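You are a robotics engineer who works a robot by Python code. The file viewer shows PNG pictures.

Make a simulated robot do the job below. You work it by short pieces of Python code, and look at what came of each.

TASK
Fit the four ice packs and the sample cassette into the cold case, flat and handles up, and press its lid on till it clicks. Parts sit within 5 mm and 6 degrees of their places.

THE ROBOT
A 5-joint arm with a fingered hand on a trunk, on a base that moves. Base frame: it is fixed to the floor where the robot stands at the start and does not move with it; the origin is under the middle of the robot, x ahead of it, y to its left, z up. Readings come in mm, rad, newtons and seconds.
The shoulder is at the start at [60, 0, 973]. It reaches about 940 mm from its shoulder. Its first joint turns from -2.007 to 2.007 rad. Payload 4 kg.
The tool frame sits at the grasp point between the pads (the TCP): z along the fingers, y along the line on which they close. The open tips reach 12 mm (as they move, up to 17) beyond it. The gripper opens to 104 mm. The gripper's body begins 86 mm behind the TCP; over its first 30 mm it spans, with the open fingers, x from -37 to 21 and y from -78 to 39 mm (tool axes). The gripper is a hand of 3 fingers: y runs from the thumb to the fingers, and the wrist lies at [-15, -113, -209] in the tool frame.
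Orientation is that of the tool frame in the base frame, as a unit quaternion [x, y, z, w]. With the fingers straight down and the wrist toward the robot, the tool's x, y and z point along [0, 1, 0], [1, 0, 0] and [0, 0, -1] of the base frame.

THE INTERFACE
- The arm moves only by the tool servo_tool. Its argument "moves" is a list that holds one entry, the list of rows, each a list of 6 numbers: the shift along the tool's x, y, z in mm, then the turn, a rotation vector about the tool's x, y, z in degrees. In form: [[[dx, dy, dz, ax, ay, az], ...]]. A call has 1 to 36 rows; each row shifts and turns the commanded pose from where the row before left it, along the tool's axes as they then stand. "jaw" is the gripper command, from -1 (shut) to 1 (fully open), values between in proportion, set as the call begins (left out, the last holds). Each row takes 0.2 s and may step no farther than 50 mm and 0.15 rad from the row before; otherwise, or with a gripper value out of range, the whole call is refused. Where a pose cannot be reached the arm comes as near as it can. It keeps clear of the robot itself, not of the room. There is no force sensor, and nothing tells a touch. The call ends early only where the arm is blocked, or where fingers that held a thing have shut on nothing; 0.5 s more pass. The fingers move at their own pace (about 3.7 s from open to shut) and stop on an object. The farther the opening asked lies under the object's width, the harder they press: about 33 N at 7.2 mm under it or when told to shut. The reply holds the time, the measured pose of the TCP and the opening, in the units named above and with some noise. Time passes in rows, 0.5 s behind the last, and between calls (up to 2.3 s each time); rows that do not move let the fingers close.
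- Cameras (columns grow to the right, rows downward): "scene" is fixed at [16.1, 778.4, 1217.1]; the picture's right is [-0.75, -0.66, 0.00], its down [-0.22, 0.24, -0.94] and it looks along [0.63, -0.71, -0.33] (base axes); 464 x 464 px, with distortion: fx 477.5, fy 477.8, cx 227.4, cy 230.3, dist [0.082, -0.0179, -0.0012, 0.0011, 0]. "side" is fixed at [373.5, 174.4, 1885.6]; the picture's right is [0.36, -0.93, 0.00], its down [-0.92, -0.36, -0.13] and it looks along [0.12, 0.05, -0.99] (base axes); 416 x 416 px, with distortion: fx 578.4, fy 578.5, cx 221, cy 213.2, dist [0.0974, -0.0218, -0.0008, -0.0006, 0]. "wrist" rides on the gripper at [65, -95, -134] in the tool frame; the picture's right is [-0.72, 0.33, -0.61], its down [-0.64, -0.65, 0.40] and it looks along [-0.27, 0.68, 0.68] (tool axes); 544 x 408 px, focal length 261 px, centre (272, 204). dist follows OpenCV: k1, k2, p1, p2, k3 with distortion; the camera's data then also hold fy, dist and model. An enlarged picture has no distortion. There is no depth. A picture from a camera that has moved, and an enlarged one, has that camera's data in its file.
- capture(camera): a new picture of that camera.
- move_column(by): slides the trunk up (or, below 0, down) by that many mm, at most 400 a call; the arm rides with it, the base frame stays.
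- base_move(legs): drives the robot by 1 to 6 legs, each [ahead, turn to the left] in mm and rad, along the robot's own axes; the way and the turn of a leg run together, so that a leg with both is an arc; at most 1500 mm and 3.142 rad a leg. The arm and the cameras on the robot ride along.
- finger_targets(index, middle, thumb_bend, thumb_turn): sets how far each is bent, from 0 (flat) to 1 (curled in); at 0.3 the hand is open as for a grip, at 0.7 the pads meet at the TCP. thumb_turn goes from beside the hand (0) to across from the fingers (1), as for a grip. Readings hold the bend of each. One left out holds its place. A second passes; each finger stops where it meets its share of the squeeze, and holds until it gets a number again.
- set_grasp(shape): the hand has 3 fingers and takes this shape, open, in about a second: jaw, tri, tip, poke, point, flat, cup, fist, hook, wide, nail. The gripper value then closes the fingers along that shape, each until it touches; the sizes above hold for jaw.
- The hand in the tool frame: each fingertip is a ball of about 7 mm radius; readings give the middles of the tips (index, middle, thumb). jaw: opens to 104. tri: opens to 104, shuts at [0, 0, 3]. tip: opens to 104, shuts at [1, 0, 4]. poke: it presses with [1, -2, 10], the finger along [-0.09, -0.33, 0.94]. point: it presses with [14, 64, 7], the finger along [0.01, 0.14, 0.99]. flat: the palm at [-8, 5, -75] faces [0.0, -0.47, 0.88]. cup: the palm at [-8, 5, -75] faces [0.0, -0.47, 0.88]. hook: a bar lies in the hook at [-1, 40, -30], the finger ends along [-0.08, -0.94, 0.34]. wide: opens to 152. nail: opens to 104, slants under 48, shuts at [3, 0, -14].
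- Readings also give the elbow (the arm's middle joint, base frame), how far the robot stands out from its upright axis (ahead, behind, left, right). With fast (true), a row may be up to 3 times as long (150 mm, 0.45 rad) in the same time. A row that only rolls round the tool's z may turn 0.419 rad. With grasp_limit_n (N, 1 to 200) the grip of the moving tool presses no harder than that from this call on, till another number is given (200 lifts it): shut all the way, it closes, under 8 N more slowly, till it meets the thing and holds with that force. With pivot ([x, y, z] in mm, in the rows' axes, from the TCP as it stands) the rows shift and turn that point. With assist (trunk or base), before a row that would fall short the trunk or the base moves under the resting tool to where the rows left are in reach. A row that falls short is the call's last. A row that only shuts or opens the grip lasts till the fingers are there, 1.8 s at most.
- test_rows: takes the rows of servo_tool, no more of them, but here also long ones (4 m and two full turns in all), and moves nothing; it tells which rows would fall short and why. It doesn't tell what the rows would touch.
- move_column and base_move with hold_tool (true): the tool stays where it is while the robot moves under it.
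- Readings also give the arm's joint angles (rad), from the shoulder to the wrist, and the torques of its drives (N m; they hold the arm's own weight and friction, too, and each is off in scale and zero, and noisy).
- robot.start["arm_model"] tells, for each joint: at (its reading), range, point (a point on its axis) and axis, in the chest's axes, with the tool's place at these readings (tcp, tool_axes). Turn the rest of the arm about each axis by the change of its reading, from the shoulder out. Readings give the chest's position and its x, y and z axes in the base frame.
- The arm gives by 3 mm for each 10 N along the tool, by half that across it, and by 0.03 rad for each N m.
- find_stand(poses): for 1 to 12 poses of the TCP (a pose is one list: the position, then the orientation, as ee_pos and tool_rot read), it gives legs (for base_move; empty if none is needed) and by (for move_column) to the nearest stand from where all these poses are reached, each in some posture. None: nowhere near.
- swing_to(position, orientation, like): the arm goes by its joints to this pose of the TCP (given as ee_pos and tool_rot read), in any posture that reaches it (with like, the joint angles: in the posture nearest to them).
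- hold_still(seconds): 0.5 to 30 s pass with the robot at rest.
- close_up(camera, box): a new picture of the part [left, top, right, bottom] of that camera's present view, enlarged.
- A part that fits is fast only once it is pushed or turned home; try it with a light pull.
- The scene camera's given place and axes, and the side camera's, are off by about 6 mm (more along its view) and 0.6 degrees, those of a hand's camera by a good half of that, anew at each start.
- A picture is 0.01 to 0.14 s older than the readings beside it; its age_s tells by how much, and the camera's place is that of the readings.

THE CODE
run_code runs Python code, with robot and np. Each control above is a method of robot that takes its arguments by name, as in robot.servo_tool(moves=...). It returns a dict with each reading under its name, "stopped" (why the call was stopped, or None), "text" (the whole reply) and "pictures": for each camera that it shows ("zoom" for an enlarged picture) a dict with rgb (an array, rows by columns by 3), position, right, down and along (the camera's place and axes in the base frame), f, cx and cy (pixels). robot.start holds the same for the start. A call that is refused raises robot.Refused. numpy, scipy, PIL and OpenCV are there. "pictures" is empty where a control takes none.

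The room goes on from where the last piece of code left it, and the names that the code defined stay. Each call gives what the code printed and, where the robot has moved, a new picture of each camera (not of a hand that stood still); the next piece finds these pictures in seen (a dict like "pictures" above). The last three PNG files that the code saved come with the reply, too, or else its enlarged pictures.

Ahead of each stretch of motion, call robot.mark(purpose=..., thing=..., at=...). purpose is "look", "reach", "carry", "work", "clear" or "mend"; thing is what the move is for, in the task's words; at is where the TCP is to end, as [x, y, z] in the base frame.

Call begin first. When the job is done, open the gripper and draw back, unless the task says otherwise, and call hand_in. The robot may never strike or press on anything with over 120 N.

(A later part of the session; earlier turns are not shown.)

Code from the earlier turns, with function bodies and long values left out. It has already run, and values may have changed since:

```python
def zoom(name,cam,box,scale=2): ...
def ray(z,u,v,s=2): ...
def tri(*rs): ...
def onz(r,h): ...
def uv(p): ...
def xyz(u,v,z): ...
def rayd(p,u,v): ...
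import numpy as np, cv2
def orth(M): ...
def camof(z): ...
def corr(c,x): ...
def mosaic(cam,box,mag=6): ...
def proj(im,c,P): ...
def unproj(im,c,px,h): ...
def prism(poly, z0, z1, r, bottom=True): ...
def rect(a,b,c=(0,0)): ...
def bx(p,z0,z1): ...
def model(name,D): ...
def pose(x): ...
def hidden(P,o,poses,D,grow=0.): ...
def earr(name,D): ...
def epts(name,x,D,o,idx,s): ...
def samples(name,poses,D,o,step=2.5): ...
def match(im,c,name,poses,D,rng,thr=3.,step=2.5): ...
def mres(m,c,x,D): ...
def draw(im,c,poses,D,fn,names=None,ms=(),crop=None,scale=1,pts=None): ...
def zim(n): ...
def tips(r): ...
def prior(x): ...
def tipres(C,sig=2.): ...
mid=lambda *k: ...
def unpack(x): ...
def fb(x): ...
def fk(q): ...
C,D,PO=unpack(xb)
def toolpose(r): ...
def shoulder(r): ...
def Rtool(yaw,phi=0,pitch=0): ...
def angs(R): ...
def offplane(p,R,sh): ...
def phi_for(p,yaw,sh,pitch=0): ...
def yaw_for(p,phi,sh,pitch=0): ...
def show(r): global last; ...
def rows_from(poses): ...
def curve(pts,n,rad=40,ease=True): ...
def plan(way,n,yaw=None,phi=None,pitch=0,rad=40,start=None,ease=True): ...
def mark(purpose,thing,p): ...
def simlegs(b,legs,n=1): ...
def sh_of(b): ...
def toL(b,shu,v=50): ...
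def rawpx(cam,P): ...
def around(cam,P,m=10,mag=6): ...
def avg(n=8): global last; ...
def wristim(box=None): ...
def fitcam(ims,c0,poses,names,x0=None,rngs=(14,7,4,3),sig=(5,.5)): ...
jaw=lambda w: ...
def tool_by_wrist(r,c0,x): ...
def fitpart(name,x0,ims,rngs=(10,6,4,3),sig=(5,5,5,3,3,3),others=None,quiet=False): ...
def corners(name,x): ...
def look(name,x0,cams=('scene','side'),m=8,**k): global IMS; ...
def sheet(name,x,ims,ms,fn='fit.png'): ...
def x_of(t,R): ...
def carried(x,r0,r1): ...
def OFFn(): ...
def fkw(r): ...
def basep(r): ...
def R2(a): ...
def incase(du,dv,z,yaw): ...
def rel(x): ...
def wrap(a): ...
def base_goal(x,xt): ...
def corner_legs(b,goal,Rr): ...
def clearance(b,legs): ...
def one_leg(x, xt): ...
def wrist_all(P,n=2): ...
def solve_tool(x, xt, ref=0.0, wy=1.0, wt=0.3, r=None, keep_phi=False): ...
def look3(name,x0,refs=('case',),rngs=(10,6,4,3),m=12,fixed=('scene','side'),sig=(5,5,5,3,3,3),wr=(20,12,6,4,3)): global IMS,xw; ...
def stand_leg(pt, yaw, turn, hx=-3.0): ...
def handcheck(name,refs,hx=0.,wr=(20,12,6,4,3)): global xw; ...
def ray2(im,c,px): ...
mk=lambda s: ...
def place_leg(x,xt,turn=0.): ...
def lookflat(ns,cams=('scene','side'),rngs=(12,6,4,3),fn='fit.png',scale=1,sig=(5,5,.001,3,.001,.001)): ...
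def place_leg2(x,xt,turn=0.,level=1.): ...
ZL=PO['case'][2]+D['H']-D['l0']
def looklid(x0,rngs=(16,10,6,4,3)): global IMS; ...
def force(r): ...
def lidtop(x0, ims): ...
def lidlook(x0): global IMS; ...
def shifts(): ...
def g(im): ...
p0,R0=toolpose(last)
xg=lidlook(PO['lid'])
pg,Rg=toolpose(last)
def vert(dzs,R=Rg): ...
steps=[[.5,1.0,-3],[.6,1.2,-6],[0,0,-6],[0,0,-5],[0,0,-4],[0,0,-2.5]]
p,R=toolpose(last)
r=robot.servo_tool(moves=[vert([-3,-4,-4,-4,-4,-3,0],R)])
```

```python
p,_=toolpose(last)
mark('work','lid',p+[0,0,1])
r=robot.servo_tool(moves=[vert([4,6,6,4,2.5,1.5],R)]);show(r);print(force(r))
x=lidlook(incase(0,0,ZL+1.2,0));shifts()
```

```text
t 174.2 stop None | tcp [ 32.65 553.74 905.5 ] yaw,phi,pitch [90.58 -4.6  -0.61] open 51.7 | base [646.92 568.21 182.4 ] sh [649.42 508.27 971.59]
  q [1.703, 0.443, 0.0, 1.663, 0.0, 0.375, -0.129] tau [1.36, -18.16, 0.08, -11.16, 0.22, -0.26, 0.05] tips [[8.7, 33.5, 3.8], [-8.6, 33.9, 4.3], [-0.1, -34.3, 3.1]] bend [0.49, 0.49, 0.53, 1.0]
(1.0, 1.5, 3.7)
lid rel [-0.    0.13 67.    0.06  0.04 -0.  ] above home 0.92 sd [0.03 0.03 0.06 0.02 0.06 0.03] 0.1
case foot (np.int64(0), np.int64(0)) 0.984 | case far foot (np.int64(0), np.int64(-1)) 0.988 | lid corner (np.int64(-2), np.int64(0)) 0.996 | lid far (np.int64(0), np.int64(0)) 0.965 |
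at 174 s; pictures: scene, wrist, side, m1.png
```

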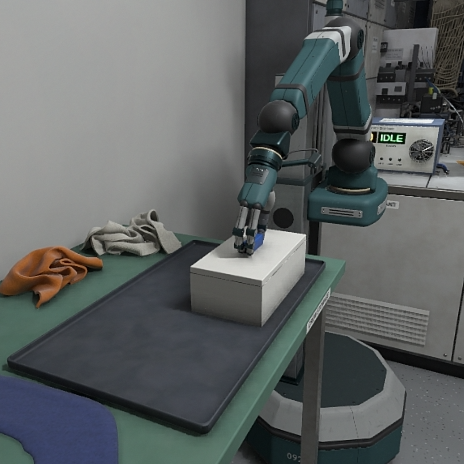

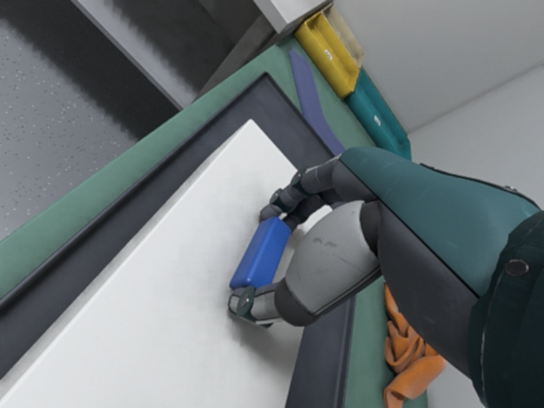

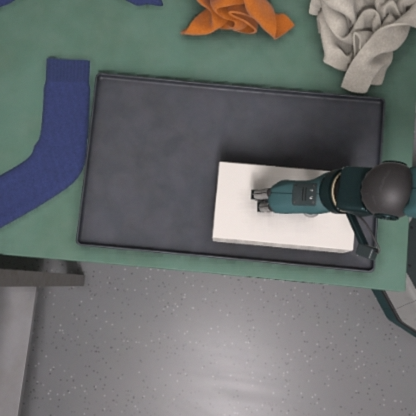

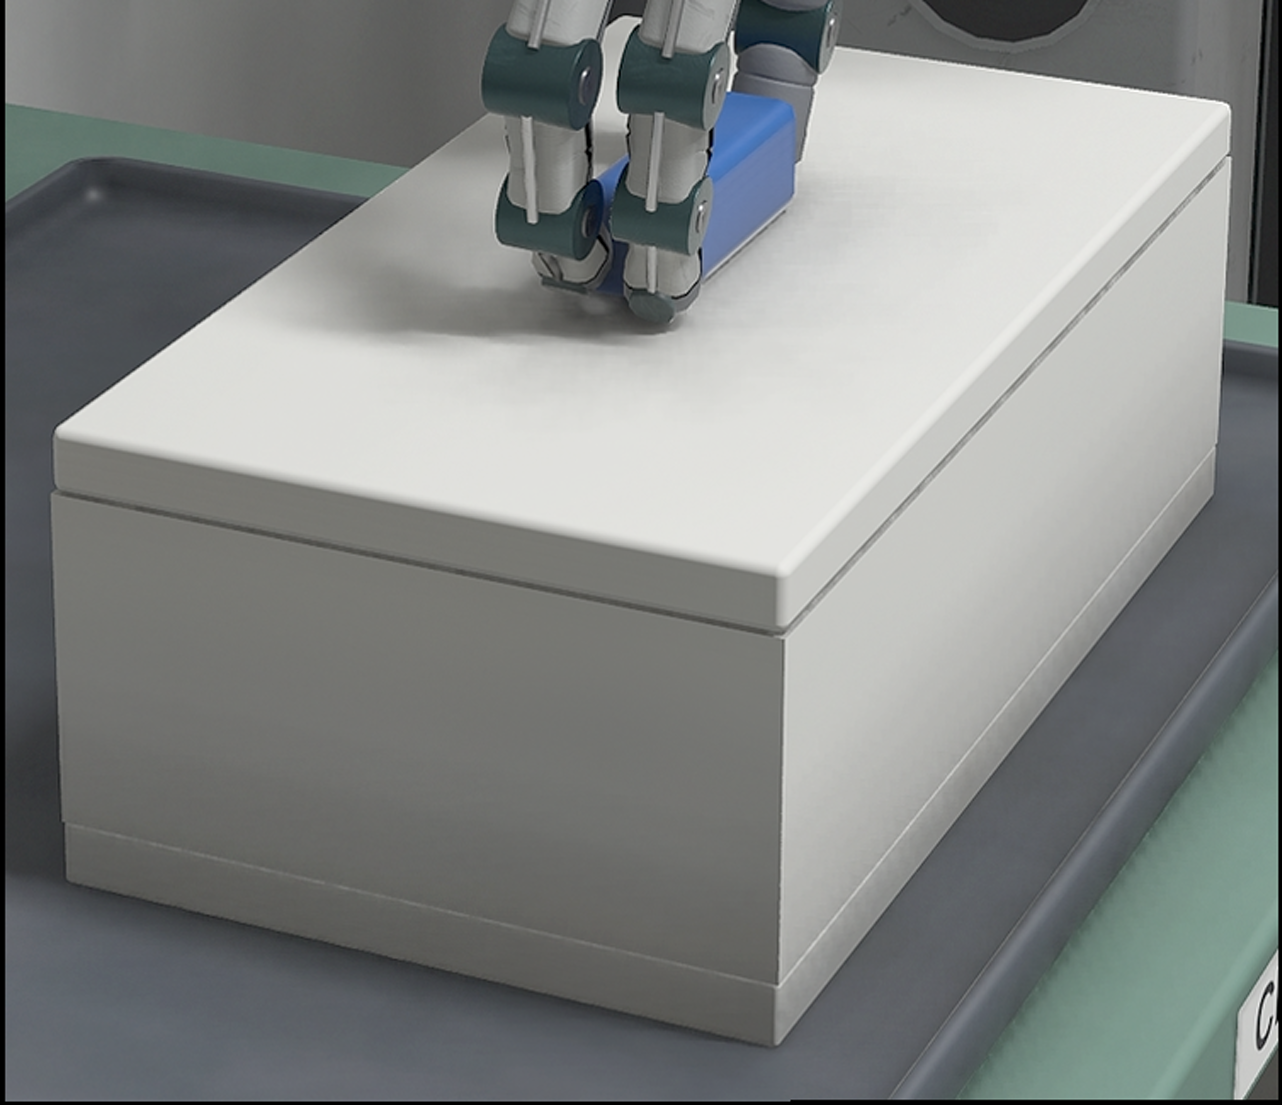

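```python
p,_=toolpose(last)
mark('work','lid',p+[0,0,.5])
r=robot.servo_tool(moves=[vert([1.0,.7],R)]);show(r);print(force(r))
x=lidlook(incase(0,0,ZL+1.2,0));shifts()
if x[2]-ZL<1.3:
    mark('clear','lid',p)
    r=robot.servo_tool(moves=[vert([-1.7,0,0,0],R)],jaw=jaw(78));show(r);print(force(r))
    x=lidlook(incase(0,0,ZL+1.2,0));shifts()
```

```text
t 174.8 stop None | tcp [ 32.75 553.71 905.9 ] yaw,phi,pitch [90.57 -4.59 -0.49] open 51.3 | base [646.72 568.27 182.4 ] sh [649.24 508.32 971.69]
  q [1.703, 0.442, 0.0, 1.663, 0.0, 0.379, -0.129] tau [1.26, -20.83, 0.12, -13.03, 0.25, -0.52, 0.06] tips [[8.7, 33.5, 3.8], [-8.6, 33.9, 4.3], [-0.1, -34.3, 3.1]] bend [0.49, 0.49, 0.54, 1.0]
(-3.3, -2.8, 1.4)
lid rel [ 0.01  0.14 67.02  0.07  0.03  0.  ] above home 0.93 sd [0.03 0.03 0.06 0.02 0.06 0.03] 0.1
case foot (np.int64(0), np.int64(-1)) 0.985 | case far foot (np.int64(0), np.int64(-1)) 0.988 | lid corner (np.int64(-2), np.int64(0)) 0.994 | lid far (np.int64(0), np.int64(0)) 0.965 | 
t 176.0 stop None | tcp [ 32.57 554.91 905.9 ] yaw,phi,pitch [90.57 -4.59 -0.49] open 79.7 | base [647.26 568.32 182.4 ] sh [649.77 508.37 971.8 ]
  q [1.703, 0.445, 0.0, 1.66, 0.0, 0.382, -0.129] tau [0.34, -16.9, 0.09, -11.2, 0.22, -0.57, 0.12] tips [[9.9, 46.9, 3.9], [-8.7, 46.7, 4.1], [0.3, -48.2, 2.6]] bend [0.39, 0.4, 0.4, 0.99]
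(3.1, 1.4, 1.0)
lid rel [ 0.01  0.15 67.03  0.07 -0.    0.01] above home 0.94 sd [0.03 0.03 0.06 0.02 0.06 0.03] 0.1
case foot (np.int64(0), np.int64(-1)) 0.988 | case far foot (np.int64(0), np.int64(-1)) 0.991 | lid corner (np.int64(-2), np.int64(0)) 0.995 | lid far (np.int64(0), np.int64(0)) 0.968 |
at 176 s; pictures: scene, wrist, side, m1.png
```

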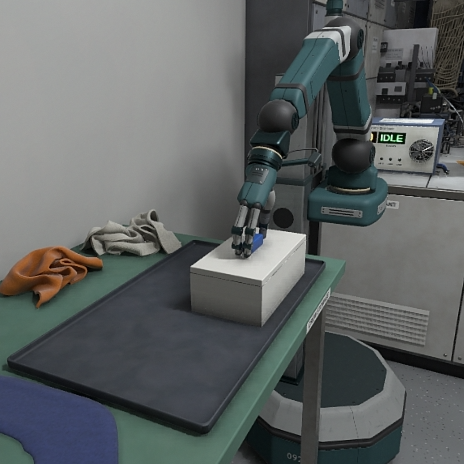

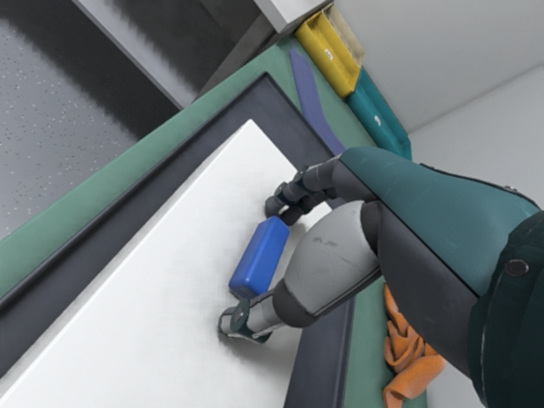

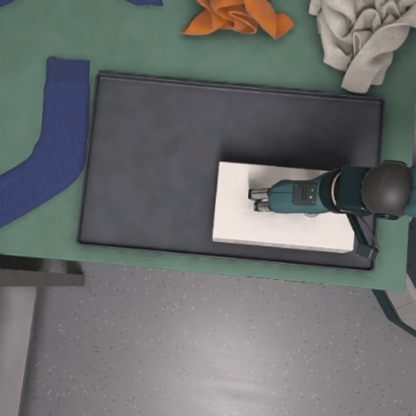

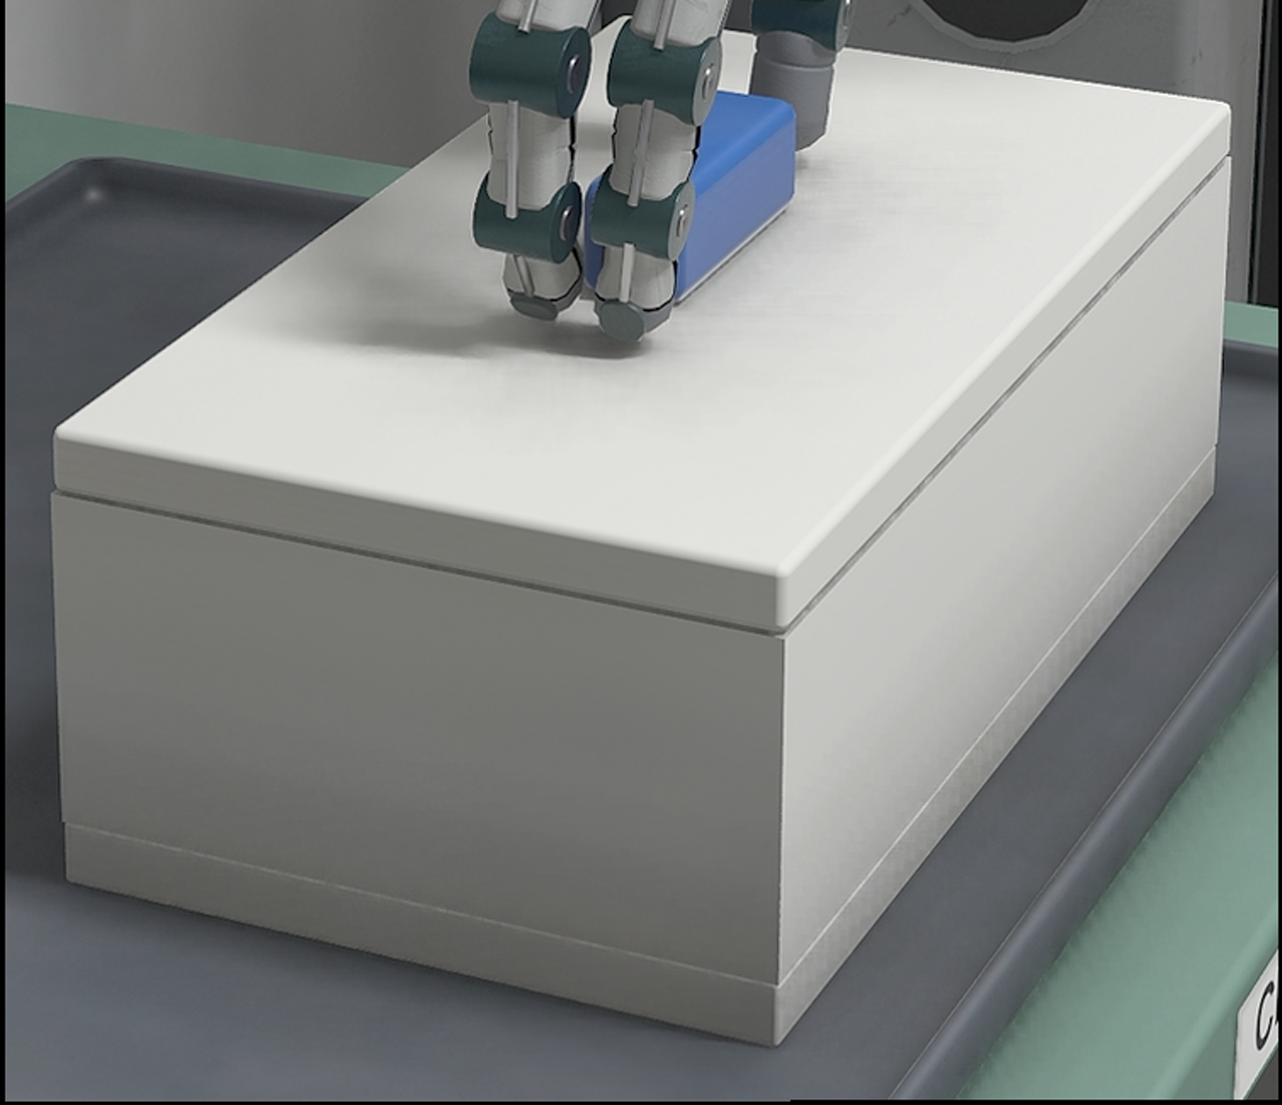

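```python
p,R=toolpose(last)
E=np.array([102,550.2,1027.])
mark('clear','lid',E)
rows=plan([[p[0],p[1],970],E],9,yaw=90.6,phi=-4.6,pitch=-.4)
r=robot.servo_tool(moves=[rows],jaw=1);show(r)
x=lidlook(incase(0,0,ZL+1.5,0));shifts()
```

```text
plan end [ 102.   550.2 1027. ] [90.58 -4.6  -0.4 ] start mismatch 0.15
t 178.3 stop None | tcp [ 102.68  550.64 1027.2 ] yaw,phi,pitch [90.57 -4.68 -0.36] open 101.9 | base [647.48 568.36 182.4 ] sh [649.99 508.42 971.81]
  q [1.709, 0.14, 0.0, 1.726, 0.0, 0.618, -0.133] tau [0.09, -12.21, -0.01, -12.03, 0.26, -0.53, 0.13] tips [[9.0, 58.0, 3.6], [-8.8, 58.8, 4.0], [0.3, -58.8, 2.2]] bend [0.31, 0.3, 0.33, 0.97]
lid rel [-0.07  0.06 67.12  0.06 -0.06  0.04] above home 1.03 sd [0.03 0.03 0.05 0.02 0.04 0.02] 0.11
case foot (np.int64(0), np.int64(-1)) 0.988 | case far foot (np.int64(0), np.int64(-1)) 0.991 | lid corner (np.int64(-2), np.int64(0)) 0.994 | lid far (np.int64(0), np.int64(0)) 0.972 |
at 178 s; pictures: scene, wrist, side, m1.png
```

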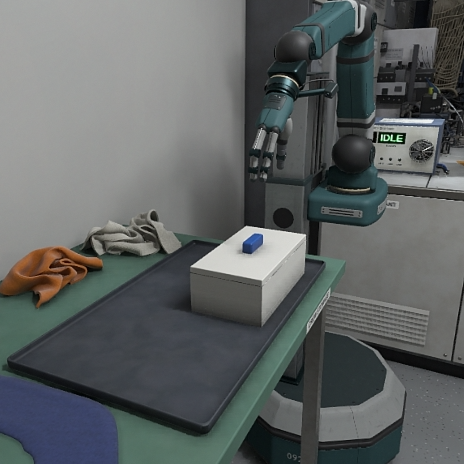

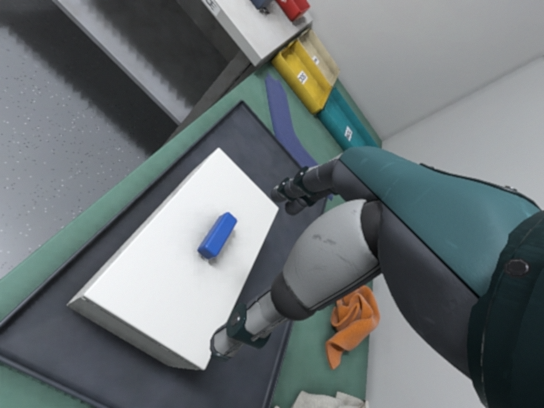

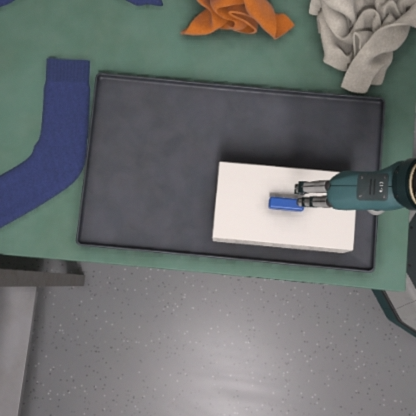

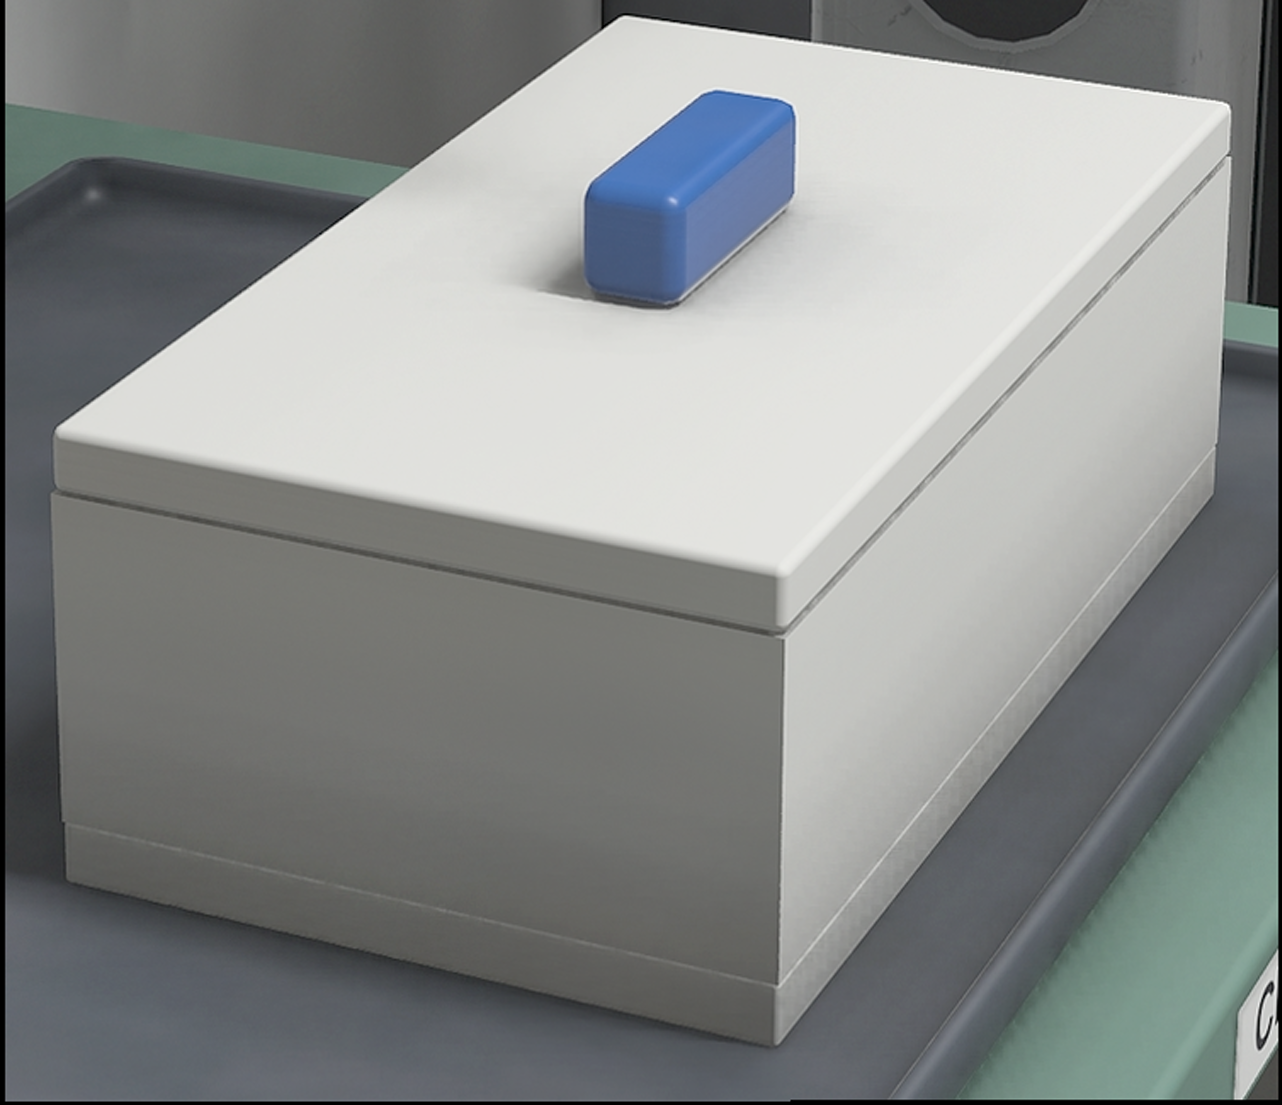

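```python
r=robot.hold_still(seconds=2);show(r)
x=lidlook(incase(0,0,ZL+1.5,0));shifts()
```

```text
t 180.3 stop None | tcp [ 102.43  550.5  1026.7 ] yaw,phi,pitch [90.57 -4.46 -0.4 ] open 101.9 | base [647.26 568.32 182.4 ] sh [649.77 508.37 971.8 ]
  q [1.709, 0.141, 0.0, 1.724, 0.0, 0.62, -0.133] tau [0.21, -12.8, -0.03, -11.58, 0.23, -0.57, 0.1] tips [[9.0, 58.0, 3.6], [-8.8, 58.8, 4.0], [0.3, -58.8, 2.2]] bend [0.31, 0.3, 0.33, 0.97]
lid rel [-0.05  0.06 67.11  0.05 -0.05  0.03] above home 1.02 sd [0.03 0.03 0.05 0.02 0.04 0.02] 0.11
case foot (np.int64(0), np.int64(-1)) 0.988 | case far foot (np.int64(0), np.int64(-1)) 0.991 | lid corner (np.int64(-2), np.int64(0)) 0.994 | lid far (np.int64(0), np.int64(0)) 0.971 |
at 180 s; pictures: scene, wrist, side, m1.png
```

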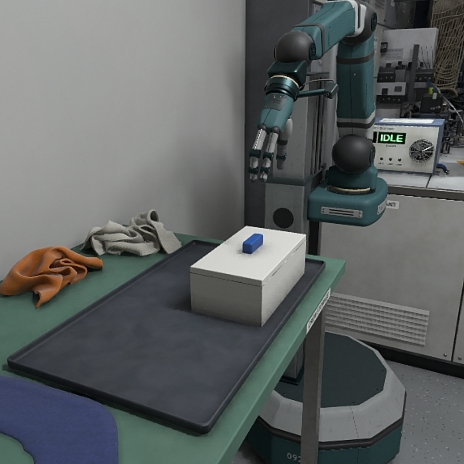

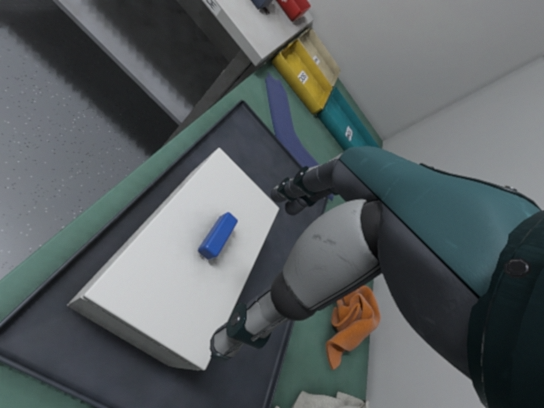

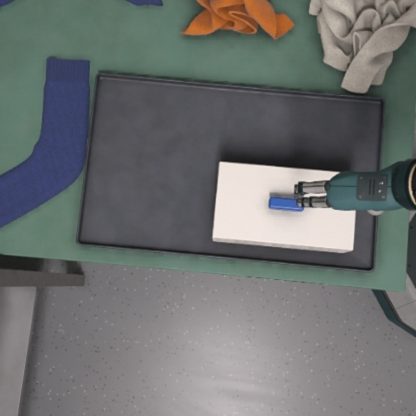

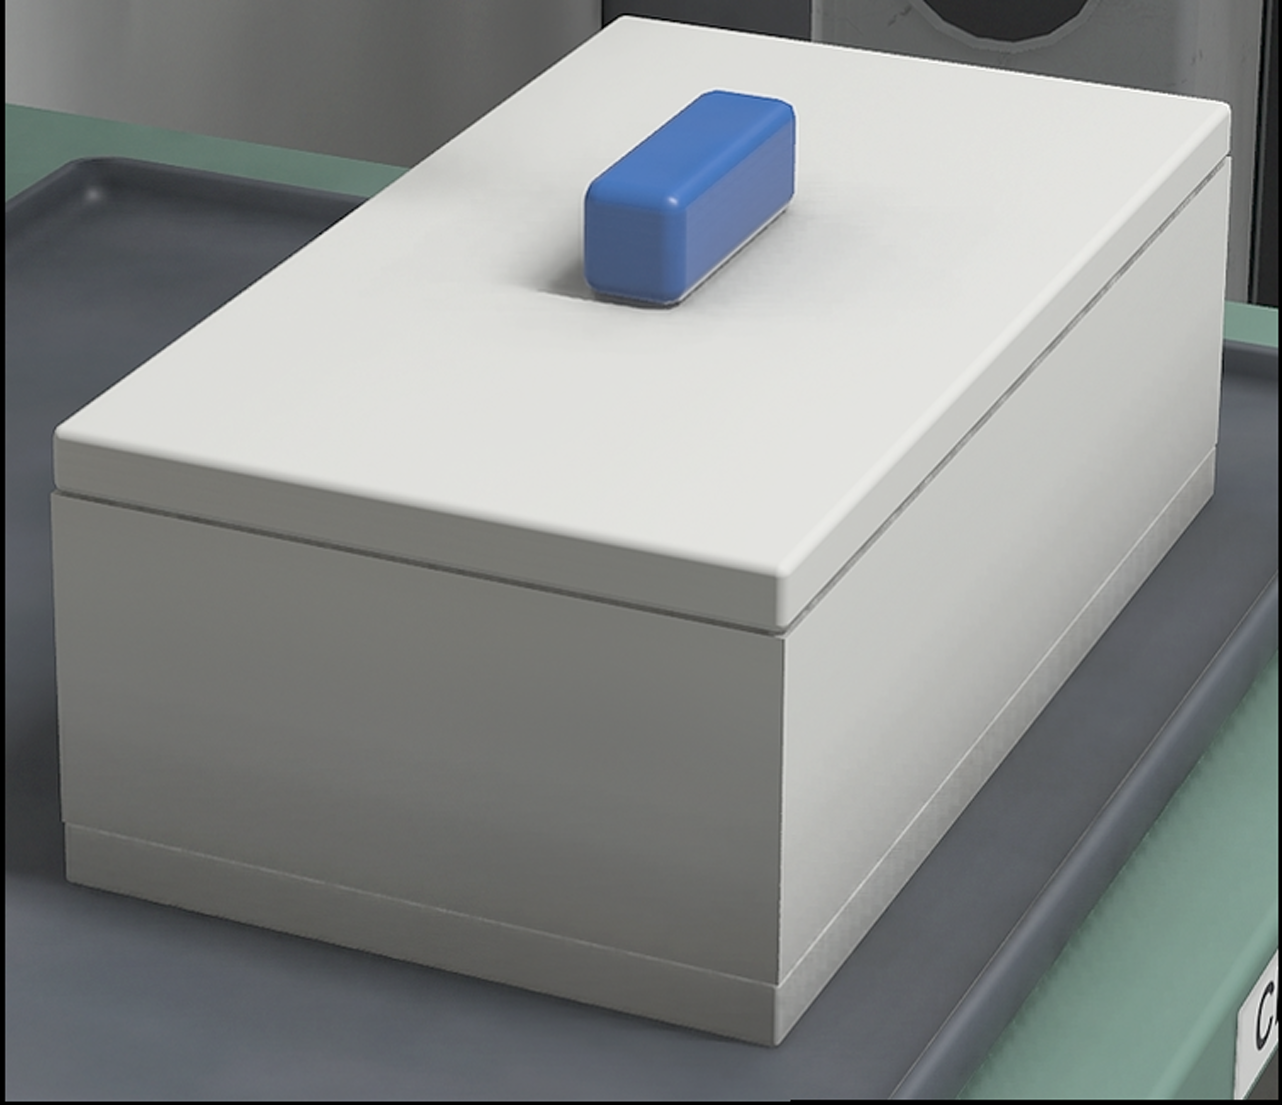

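Request:
hand_in()

```text
Handed in.
```

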